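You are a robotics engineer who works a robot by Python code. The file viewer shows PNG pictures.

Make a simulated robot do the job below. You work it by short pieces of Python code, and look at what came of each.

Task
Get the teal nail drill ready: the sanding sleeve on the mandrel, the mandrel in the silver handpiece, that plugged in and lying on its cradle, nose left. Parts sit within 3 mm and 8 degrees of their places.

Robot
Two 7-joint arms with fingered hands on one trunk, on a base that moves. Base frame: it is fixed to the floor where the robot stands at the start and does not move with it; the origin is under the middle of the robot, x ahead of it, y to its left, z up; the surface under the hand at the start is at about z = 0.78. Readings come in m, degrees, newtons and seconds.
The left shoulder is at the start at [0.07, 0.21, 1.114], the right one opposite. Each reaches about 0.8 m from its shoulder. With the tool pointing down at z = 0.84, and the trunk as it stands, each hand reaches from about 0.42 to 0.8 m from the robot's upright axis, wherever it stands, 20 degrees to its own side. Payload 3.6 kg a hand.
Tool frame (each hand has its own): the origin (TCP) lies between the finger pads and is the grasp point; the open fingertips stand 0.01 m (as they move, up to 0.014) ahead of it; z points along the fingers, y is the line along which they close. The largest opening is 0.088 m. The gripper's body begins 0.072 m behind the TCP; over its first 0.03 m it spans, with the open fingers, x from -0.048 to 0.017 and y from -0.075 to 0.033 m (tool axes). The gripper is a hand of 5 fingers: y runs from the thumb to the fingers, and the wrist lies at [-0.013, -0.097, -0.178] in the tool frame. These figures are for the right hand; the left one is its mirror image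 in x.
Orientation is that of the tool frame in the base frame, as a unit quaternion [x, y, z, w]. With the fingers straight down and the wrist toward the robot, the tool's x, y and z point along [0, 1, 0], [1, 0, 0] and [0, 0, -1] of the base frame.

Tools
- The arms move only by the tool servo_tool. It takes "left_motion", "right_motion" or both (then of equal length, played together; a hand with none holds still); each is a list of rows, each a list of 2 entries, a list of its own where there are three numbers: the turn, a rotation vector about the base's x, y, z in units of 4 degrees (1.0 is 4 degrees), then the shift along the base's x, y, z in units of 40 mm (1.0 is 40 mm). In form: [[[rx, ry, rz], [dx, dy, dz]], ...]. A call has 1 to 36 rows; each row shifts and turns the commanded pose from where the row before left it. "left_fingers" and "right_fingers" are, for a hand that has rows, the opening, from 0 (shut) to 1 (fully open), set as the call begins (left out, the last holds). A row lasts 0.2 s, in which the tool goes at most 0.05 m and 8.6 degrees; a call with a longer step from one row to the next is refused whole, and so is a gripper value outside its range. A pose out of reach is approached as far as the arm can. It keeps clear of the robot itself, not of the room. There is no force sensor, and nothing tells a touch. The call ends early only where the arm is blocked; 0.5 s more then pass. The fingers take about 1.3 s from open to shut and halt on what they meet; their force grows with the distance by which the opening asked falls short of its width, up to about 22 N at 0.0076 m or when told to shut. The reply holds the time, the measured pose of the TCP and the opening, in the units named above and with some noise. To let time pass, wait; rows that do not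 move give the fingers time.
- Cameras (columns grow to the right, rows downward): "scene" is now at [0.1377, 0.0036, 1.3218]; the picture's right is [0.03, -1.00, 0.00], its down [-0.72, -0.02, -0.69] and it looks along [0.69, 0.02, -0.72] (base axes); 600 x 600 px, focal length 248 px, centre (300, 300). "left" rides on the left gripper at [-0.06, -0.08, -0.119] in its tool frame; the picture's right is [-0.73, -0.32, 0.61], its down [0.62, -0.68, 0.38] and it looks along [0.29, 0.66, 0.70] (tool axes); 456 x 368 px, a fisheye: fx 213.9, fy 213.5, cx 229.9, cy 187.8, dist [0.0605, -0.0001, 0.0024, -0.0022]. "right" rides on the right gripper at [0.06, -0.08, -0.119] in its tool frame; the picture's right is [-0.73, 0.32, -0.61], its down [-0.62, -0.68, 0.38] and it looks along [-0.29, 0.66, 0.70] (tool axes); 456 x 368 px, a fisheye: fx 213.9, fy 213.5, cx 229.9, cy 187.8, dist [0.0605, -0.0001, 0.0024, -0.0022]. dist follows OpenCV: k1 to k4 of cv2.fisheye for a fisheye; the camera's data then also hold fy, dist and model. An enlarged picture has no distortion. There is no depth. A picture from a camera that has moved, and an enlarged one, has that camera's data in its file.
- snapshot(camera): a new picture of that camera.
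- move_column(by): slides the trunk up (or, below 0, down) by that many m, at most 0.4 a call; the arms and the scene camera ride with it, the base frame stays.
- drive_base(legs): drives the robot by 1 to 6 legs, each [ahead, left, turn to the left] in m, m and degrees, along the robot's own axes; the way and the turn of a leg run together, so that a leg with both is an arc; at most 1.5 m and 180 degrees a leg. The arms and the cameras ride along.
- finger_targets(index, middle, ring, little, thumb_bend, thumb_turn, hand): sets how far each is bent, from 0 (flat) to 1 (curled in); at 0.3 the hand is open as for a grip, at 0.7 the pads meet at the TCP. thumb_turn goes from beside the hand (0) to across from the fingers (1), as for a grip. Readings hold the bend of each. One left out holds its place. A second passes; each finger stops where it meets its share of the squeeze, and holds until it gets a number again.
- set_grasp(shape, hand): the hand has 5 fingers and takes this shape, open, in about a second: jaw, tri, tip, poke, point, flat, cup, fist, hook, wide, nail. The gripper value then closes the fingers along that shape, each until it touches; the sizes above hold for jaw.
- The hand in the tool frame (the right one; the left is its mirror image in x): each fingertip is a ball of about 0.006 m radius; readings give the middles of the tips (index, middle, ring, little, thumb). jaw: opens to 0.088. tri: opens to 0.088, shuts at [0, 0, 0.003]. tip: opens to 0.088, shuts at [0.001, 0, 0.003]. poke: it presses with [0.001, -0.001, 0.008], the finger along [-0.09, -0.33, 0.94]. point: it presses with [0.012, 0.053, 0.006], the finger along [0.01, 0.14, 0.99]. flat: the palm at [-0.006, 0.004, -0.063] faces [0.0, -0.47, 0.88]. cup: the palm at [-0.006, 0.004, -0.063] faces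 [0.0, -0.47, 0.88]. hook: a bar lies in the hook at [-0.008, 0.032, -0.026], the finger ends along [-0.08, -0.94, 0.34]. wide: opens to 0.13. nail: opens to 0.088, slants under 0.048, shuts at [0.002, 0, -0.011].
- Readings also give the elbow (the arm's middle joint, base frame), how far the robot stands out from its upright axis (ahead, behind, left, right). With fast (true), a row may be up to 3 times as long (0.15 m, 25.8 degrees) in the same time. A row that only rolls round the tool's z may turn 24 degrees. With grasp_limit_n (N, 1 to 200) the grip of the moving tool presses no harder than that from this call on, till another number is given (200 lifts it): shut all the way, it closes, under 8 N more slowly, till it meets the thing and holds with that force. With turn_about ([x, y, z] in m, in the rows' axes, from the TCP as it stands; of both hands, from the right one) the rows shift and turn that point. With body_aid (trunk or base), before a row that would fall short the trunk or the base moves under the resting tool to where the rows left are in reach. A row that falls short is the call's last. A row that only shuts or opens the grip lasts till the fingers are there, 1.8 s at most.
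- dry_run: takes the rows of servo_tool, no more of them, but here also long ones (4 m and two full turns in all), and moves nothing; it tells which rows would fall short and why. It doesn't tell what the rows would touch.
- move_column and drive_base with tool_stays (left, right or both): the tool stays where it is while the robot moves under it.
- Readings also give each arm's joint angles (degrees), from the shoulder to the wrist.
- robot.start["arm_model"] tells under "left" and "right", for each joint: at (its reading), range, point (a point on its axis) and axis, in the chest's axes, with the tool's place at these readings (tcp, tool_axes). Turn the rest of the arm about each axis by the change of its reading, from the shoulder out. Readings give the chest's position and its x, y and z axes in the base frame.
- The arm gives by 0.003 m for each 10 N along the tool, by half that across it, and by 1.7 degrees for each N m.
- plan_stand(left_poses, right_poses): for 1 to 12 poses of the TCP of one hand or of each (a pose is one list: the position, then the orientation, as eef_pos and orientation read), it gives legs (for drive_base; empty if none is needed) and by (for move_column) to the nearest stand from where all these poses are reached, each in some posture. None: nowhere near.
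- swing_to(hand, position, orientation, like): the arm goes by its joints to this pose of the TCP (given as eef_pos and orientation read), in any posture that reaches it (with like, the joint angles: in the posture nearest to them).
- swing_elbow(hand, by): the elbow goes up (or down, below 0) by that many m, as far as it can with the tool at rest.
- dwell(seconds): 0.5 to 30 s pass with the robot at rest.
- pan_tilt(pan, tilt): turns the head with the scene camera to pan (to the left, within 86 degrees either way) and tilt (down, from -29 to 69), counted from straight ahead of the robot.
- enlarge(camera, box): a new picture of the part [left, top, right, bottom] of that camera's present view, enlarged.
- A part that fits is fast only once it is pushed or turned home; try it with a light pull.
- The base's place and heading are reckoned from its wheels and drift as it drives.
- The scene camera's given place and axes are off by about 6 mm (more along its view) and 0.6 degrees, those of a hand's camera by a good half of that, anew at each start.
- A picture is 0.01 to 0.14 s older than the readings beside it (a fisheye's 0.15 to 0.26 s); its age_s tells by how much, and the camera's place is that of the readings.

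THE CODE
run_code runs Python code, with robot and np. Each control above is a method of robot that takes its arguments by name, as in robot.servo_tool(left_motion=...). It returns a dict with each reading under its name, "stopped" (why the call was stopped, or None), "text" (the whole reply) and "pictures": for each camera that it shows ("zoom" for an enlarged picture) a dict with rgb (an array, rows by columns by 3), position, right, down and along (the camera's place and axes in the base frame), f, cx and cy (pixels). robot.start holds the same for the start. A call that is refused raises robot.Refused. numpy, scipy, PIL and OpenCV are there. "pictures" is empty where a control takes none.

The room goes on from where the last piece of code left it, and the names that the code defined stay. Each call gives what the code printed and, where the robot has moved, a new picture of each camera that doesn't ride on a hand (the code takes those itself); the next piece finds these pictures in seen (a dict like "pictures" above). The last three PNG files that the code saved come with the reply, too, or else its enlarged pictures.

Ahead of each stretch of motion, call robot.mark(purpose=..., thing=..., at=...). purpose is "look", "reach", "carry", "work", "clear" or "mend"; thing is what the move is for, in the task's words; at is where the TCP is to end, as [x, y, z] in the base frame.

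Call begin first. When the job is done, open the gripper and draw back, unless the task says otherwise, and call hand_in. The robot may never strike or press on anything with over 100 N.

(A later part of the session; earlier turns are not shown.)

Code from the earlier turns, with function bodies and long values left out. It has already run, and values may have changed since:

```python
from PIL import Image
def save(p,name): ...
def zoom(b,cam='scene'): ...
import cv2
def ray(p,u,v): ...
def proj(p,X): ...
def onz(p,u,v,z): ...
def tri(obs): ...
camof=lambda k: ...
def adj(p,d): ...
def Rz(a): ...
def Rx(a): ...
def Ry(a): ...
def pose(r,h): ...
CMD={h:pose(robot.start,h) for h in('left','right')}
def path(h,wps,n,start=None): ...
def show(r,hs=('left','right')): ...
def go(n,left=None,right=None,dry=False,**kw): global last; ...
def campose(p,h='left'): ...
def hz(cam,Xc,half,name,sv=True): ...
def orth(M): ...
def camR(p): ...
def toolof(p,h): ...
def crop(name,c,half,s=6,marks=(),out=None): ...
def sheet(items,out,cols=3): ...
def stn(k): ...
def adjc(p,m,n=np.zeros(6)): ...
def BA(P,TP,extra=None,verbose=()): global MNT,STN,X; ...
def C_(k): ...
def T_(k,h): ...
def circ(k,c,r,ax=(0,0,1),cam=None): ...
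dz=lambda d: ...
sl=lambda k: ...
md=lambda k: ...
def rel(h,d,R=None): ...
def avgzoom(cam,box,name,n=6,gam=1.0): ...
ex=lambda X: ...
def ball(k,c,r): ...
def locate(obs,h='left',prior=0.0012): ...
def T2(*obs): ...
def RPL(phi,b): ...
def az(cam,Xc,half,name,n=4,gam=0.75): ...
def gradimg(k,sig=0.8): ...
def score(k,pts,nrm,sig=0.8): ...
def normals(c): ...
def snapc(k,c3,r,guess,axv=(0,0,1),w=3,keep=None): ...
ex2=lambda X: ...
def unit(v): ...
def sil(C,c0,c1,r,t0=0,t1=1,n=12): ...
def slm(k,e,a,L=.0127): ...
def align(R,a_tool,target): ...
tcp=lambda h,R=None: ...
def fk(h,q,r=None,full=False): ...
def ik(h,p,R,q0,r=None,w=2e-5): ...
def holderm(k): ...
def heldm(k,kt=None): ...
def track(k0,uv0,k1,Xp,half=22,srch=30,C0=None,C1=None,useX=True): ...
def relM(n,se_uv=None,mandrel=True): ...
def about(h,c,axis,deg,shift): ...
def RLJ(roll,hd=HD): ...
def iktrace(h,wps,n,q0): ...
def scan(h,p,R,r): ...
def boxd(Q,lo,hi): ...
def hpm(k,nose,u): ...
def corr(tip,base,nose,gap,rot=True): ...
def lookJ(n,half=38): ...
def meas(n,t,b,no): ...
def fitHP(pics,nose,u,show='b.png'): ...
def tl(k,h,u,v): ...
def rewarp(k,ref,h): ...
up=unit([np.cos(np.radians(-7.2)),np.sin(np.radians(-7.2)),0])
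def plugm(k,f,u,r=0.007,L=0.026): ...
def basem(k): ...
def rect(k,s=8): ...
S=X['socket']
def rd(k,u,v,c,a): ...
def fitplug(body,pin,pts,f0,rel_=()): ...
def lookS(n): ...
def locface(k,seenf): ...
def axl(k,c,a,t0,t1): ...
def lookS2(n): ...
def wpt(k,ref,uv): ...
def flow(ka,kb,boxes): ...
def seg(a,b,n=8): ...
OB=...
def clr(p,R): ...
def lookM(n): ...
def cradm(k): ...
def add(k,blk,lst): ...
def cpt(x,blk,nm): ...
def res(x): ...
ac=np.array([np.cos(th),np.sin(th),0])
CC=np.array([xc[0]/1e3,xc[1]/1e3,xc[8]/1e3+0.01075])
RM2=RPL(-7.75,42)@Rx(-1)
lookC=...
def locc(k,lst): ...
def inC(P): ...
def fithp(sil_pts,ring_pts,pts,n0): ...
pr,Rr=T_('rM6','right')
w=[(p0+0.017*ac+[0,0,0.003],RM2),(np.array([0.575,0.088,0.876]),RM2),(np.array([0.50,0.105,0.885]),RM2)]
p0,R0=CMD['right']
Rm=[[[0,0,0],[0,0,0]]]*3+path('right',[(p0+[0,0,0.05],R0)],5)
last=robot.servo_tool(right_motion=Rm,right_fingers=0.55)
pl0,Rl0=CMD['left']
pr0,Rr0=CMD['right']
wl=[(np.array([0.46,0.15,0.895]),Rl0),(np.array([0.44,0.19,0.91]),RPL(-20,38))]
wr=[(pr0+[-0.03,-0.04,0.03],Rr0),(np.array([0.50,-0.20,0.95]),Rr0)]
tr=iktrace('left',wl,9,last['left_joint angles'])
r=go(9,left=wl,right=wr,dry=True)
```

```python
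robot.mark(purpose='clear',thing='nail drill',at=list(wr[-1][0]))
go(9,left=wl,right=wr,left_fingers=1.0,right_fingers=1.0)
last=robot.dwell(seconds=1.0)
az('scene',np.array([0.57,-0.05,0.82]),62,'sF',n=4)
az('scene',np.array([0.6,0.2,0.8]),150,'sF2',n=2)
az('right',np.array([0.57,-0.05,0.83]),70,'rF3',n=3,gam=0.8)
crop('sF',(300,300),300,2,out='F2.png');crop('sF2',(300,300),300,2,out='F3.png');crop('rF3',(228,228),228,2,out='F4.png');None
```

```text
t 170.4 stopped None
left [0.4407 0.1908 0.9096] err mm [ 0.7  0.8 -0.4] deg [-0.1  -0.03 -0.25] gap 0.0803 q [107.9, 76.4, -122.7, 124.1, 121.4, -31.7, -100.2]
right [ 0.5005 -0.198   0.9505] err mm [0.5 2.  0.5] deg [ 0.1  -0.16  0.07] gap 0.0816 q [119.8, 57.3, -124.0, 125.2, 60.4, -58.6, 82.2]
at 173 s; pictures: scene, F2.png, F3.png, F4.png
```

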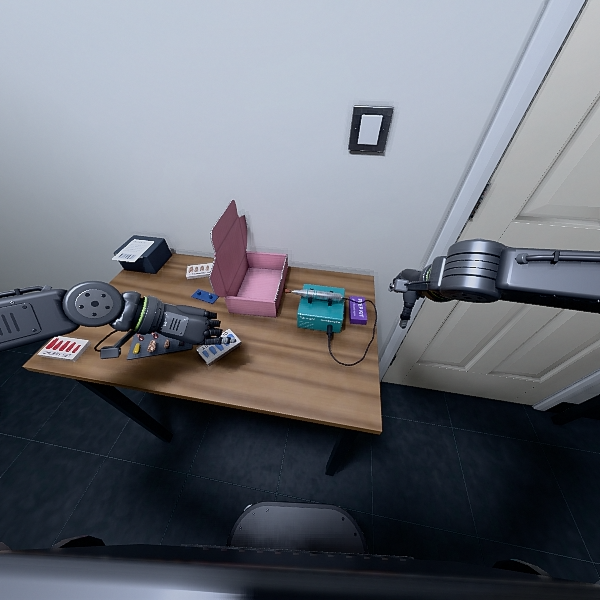

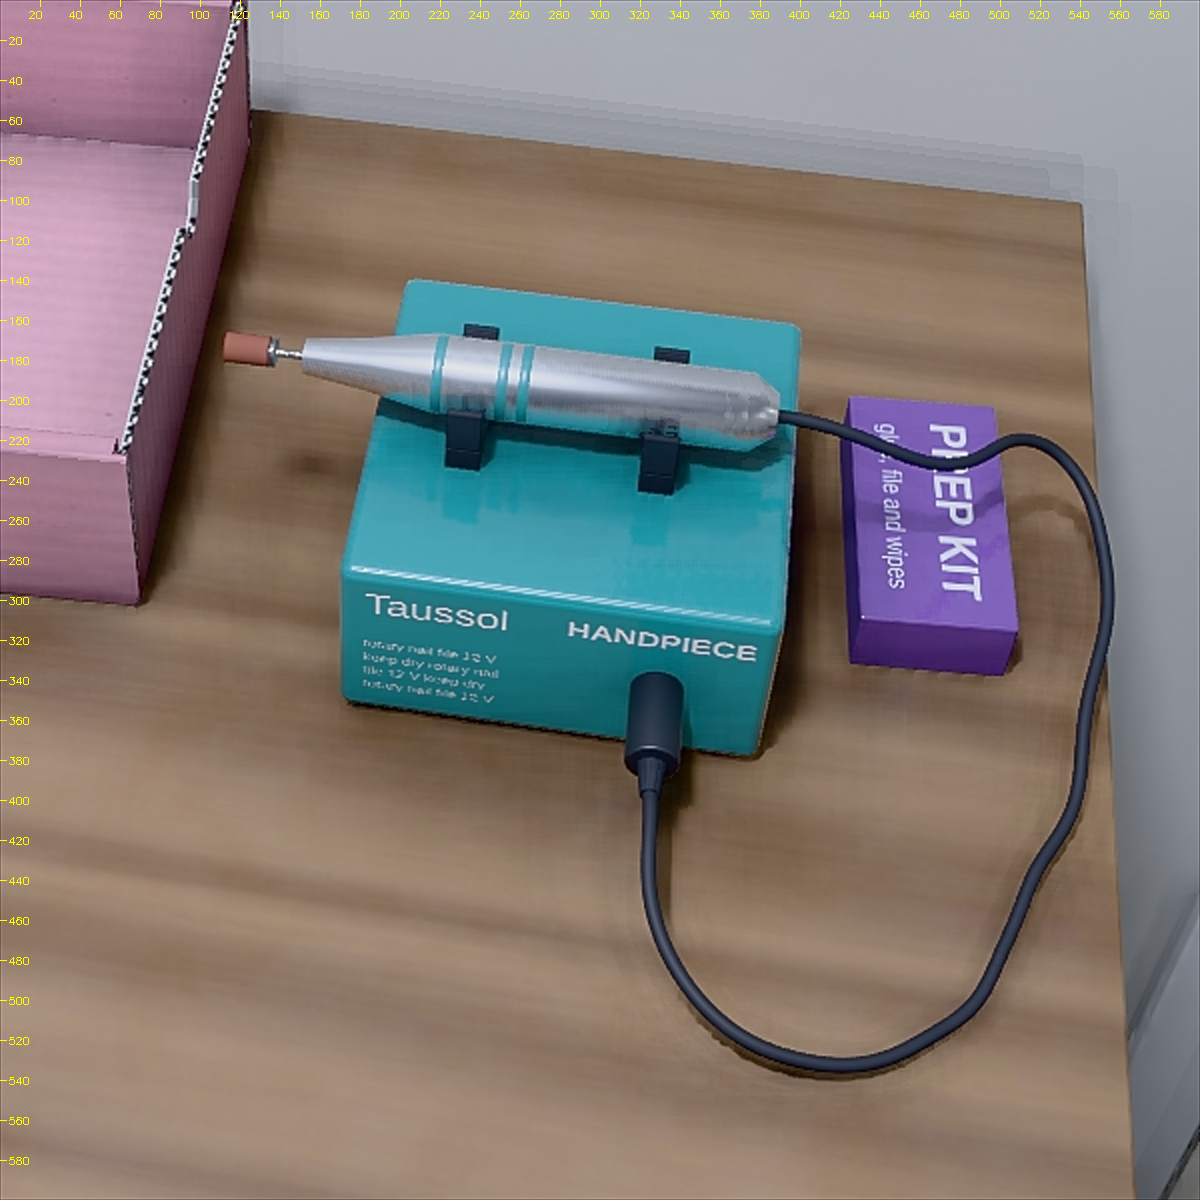

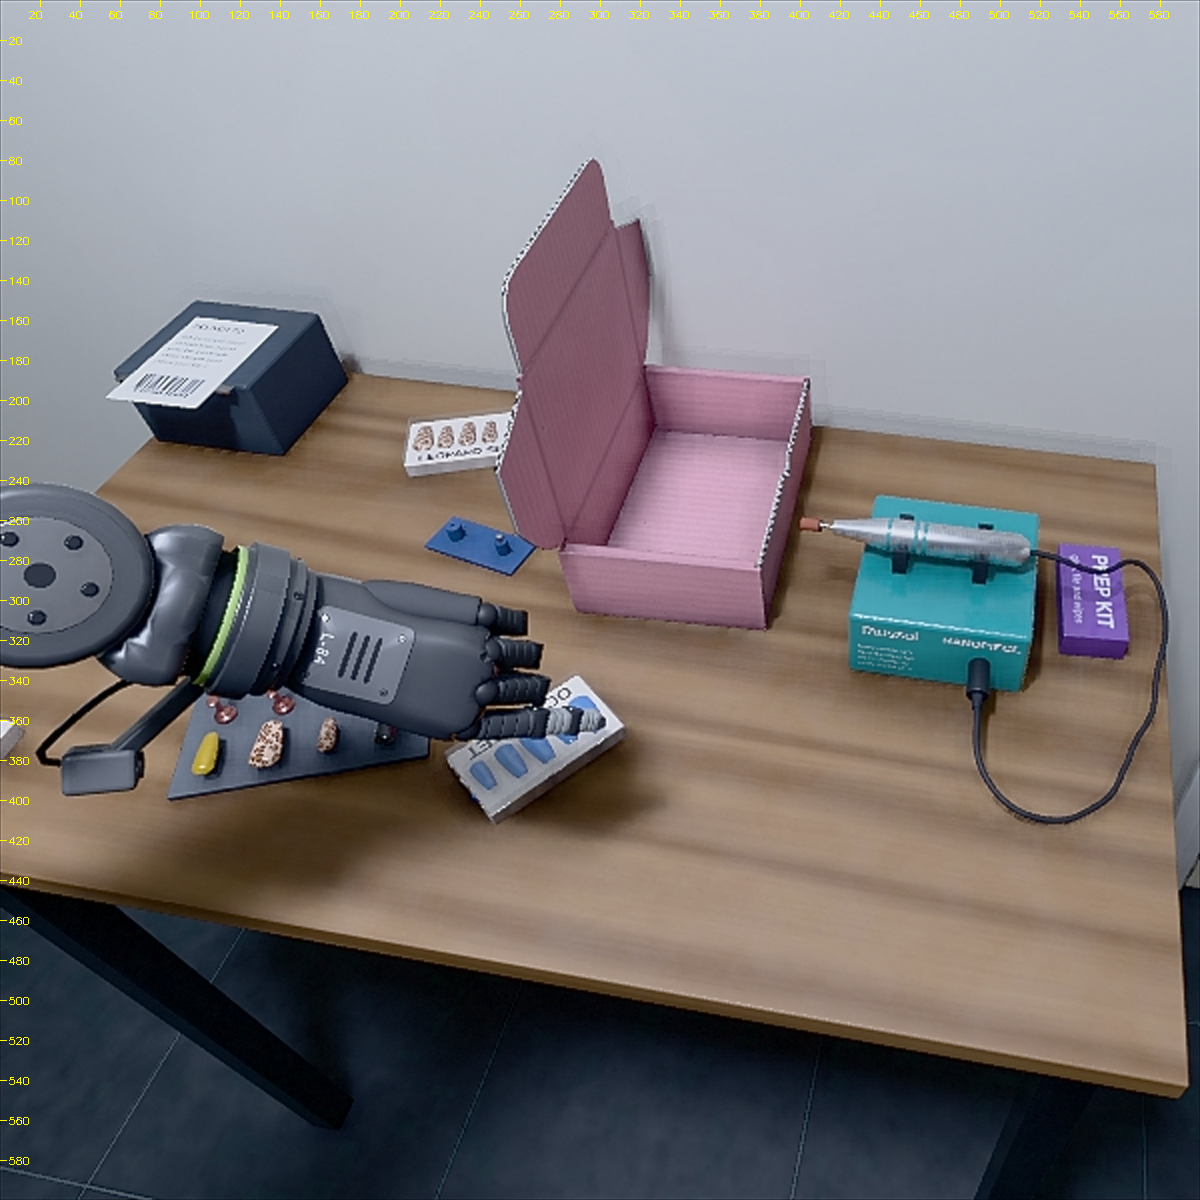

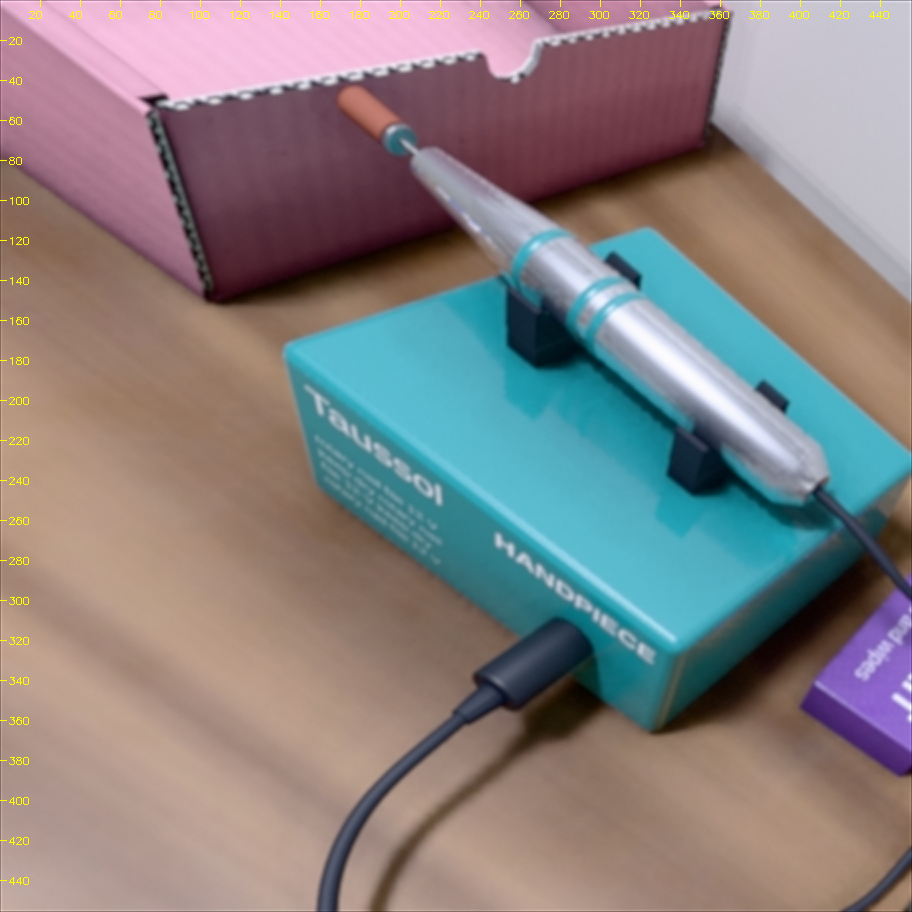

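```python
locc('rF3',[(1,'FR0',(269,183)),(1,'FL0',(254,172)),(1,'FLH',(253,141)),(1,'FRH',(268,153)),(1,'BLH',(308,126)),(1,'BRH',(321,137)),(-1,'FR0',(349,247)),(-1,'FL0',(333,235)),(-1,'FLH',(335,214)),(-1,'BLH',(381,190)),(-1,'BRH',(394,201))])
locc('sF',[(1,'FL0',(222,232)),(1,'FR0',(240,234)),(1,'FLH',(223,205)),(1,'BLH',(232,162)),(1,'BRH',(249,163)),(-1,'FL0',(319,245)),(-1,'FR0',(336,247)),(-1,'FLH',(322,217)),(-1,'BLH',(327,173)),(-1,'BRH',(345,175))])
print('nose',inC(T2(('rF3',213,81),('sF',152,178))[0]),'tail',inC(T2(('rF3',408,244),('sF',389,208))[0]))
a=robot.start['pictures']['scene'];b=robot.snapshot(camera='scene')['pictures']['scene']
cv=lambda p:cv2.resize(p['rgb'][185:440,15:400],None,fx=2.4,fy=2.4,interpolation=cv2.INTER_CUBIC)
Image.fromarray(np.hstack([cv(a),cv(b)])).save('cmp.png')
```

```text
station [-0.3  0.6  0.6] res [-0.8  0.6 -0.4 -0.1  0.5  1.1  0.9  1.8 -0.8 -1.2 -0.3 -0.6 -2.4  0.3 -0.3  1.2  2.5 -1.4  0.6 -1.   0.3 -1.1]
station [ 0.6 -0.2  0.2] res [ 0.2  0.1 -0.7  0.3  0.4 -0.1  0.5 -0.7  0.3  0.2 -0.6 -0.3 -0.4 -0.1 -0.1  0.4  0.5 -0.  -0.3  0.1]
nose [74.3 -0.6 -0. ] tail [-57.4  -1.    0.9]
at 175 s; pictures: cmp.png
```

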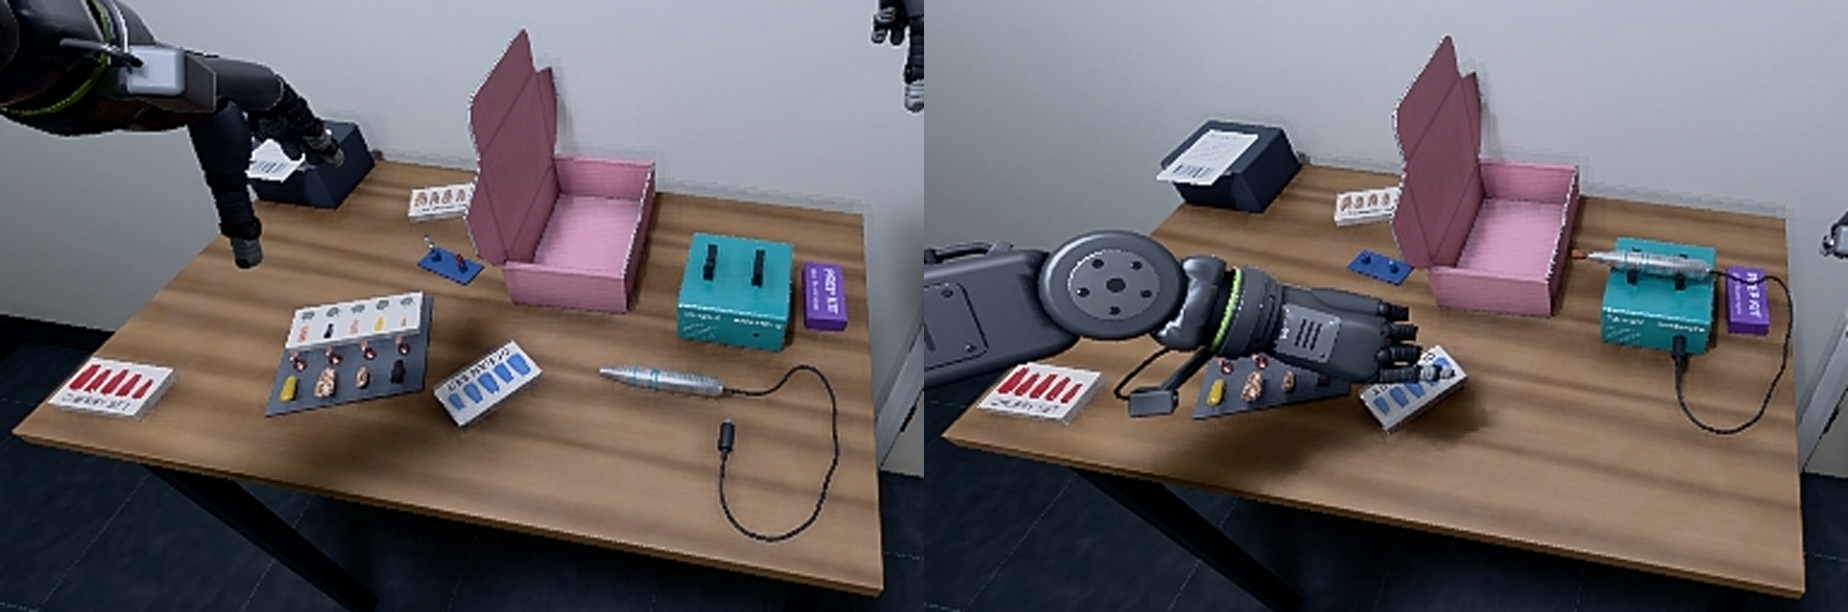

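Request:
hand_in()

```text
Handed in.
```

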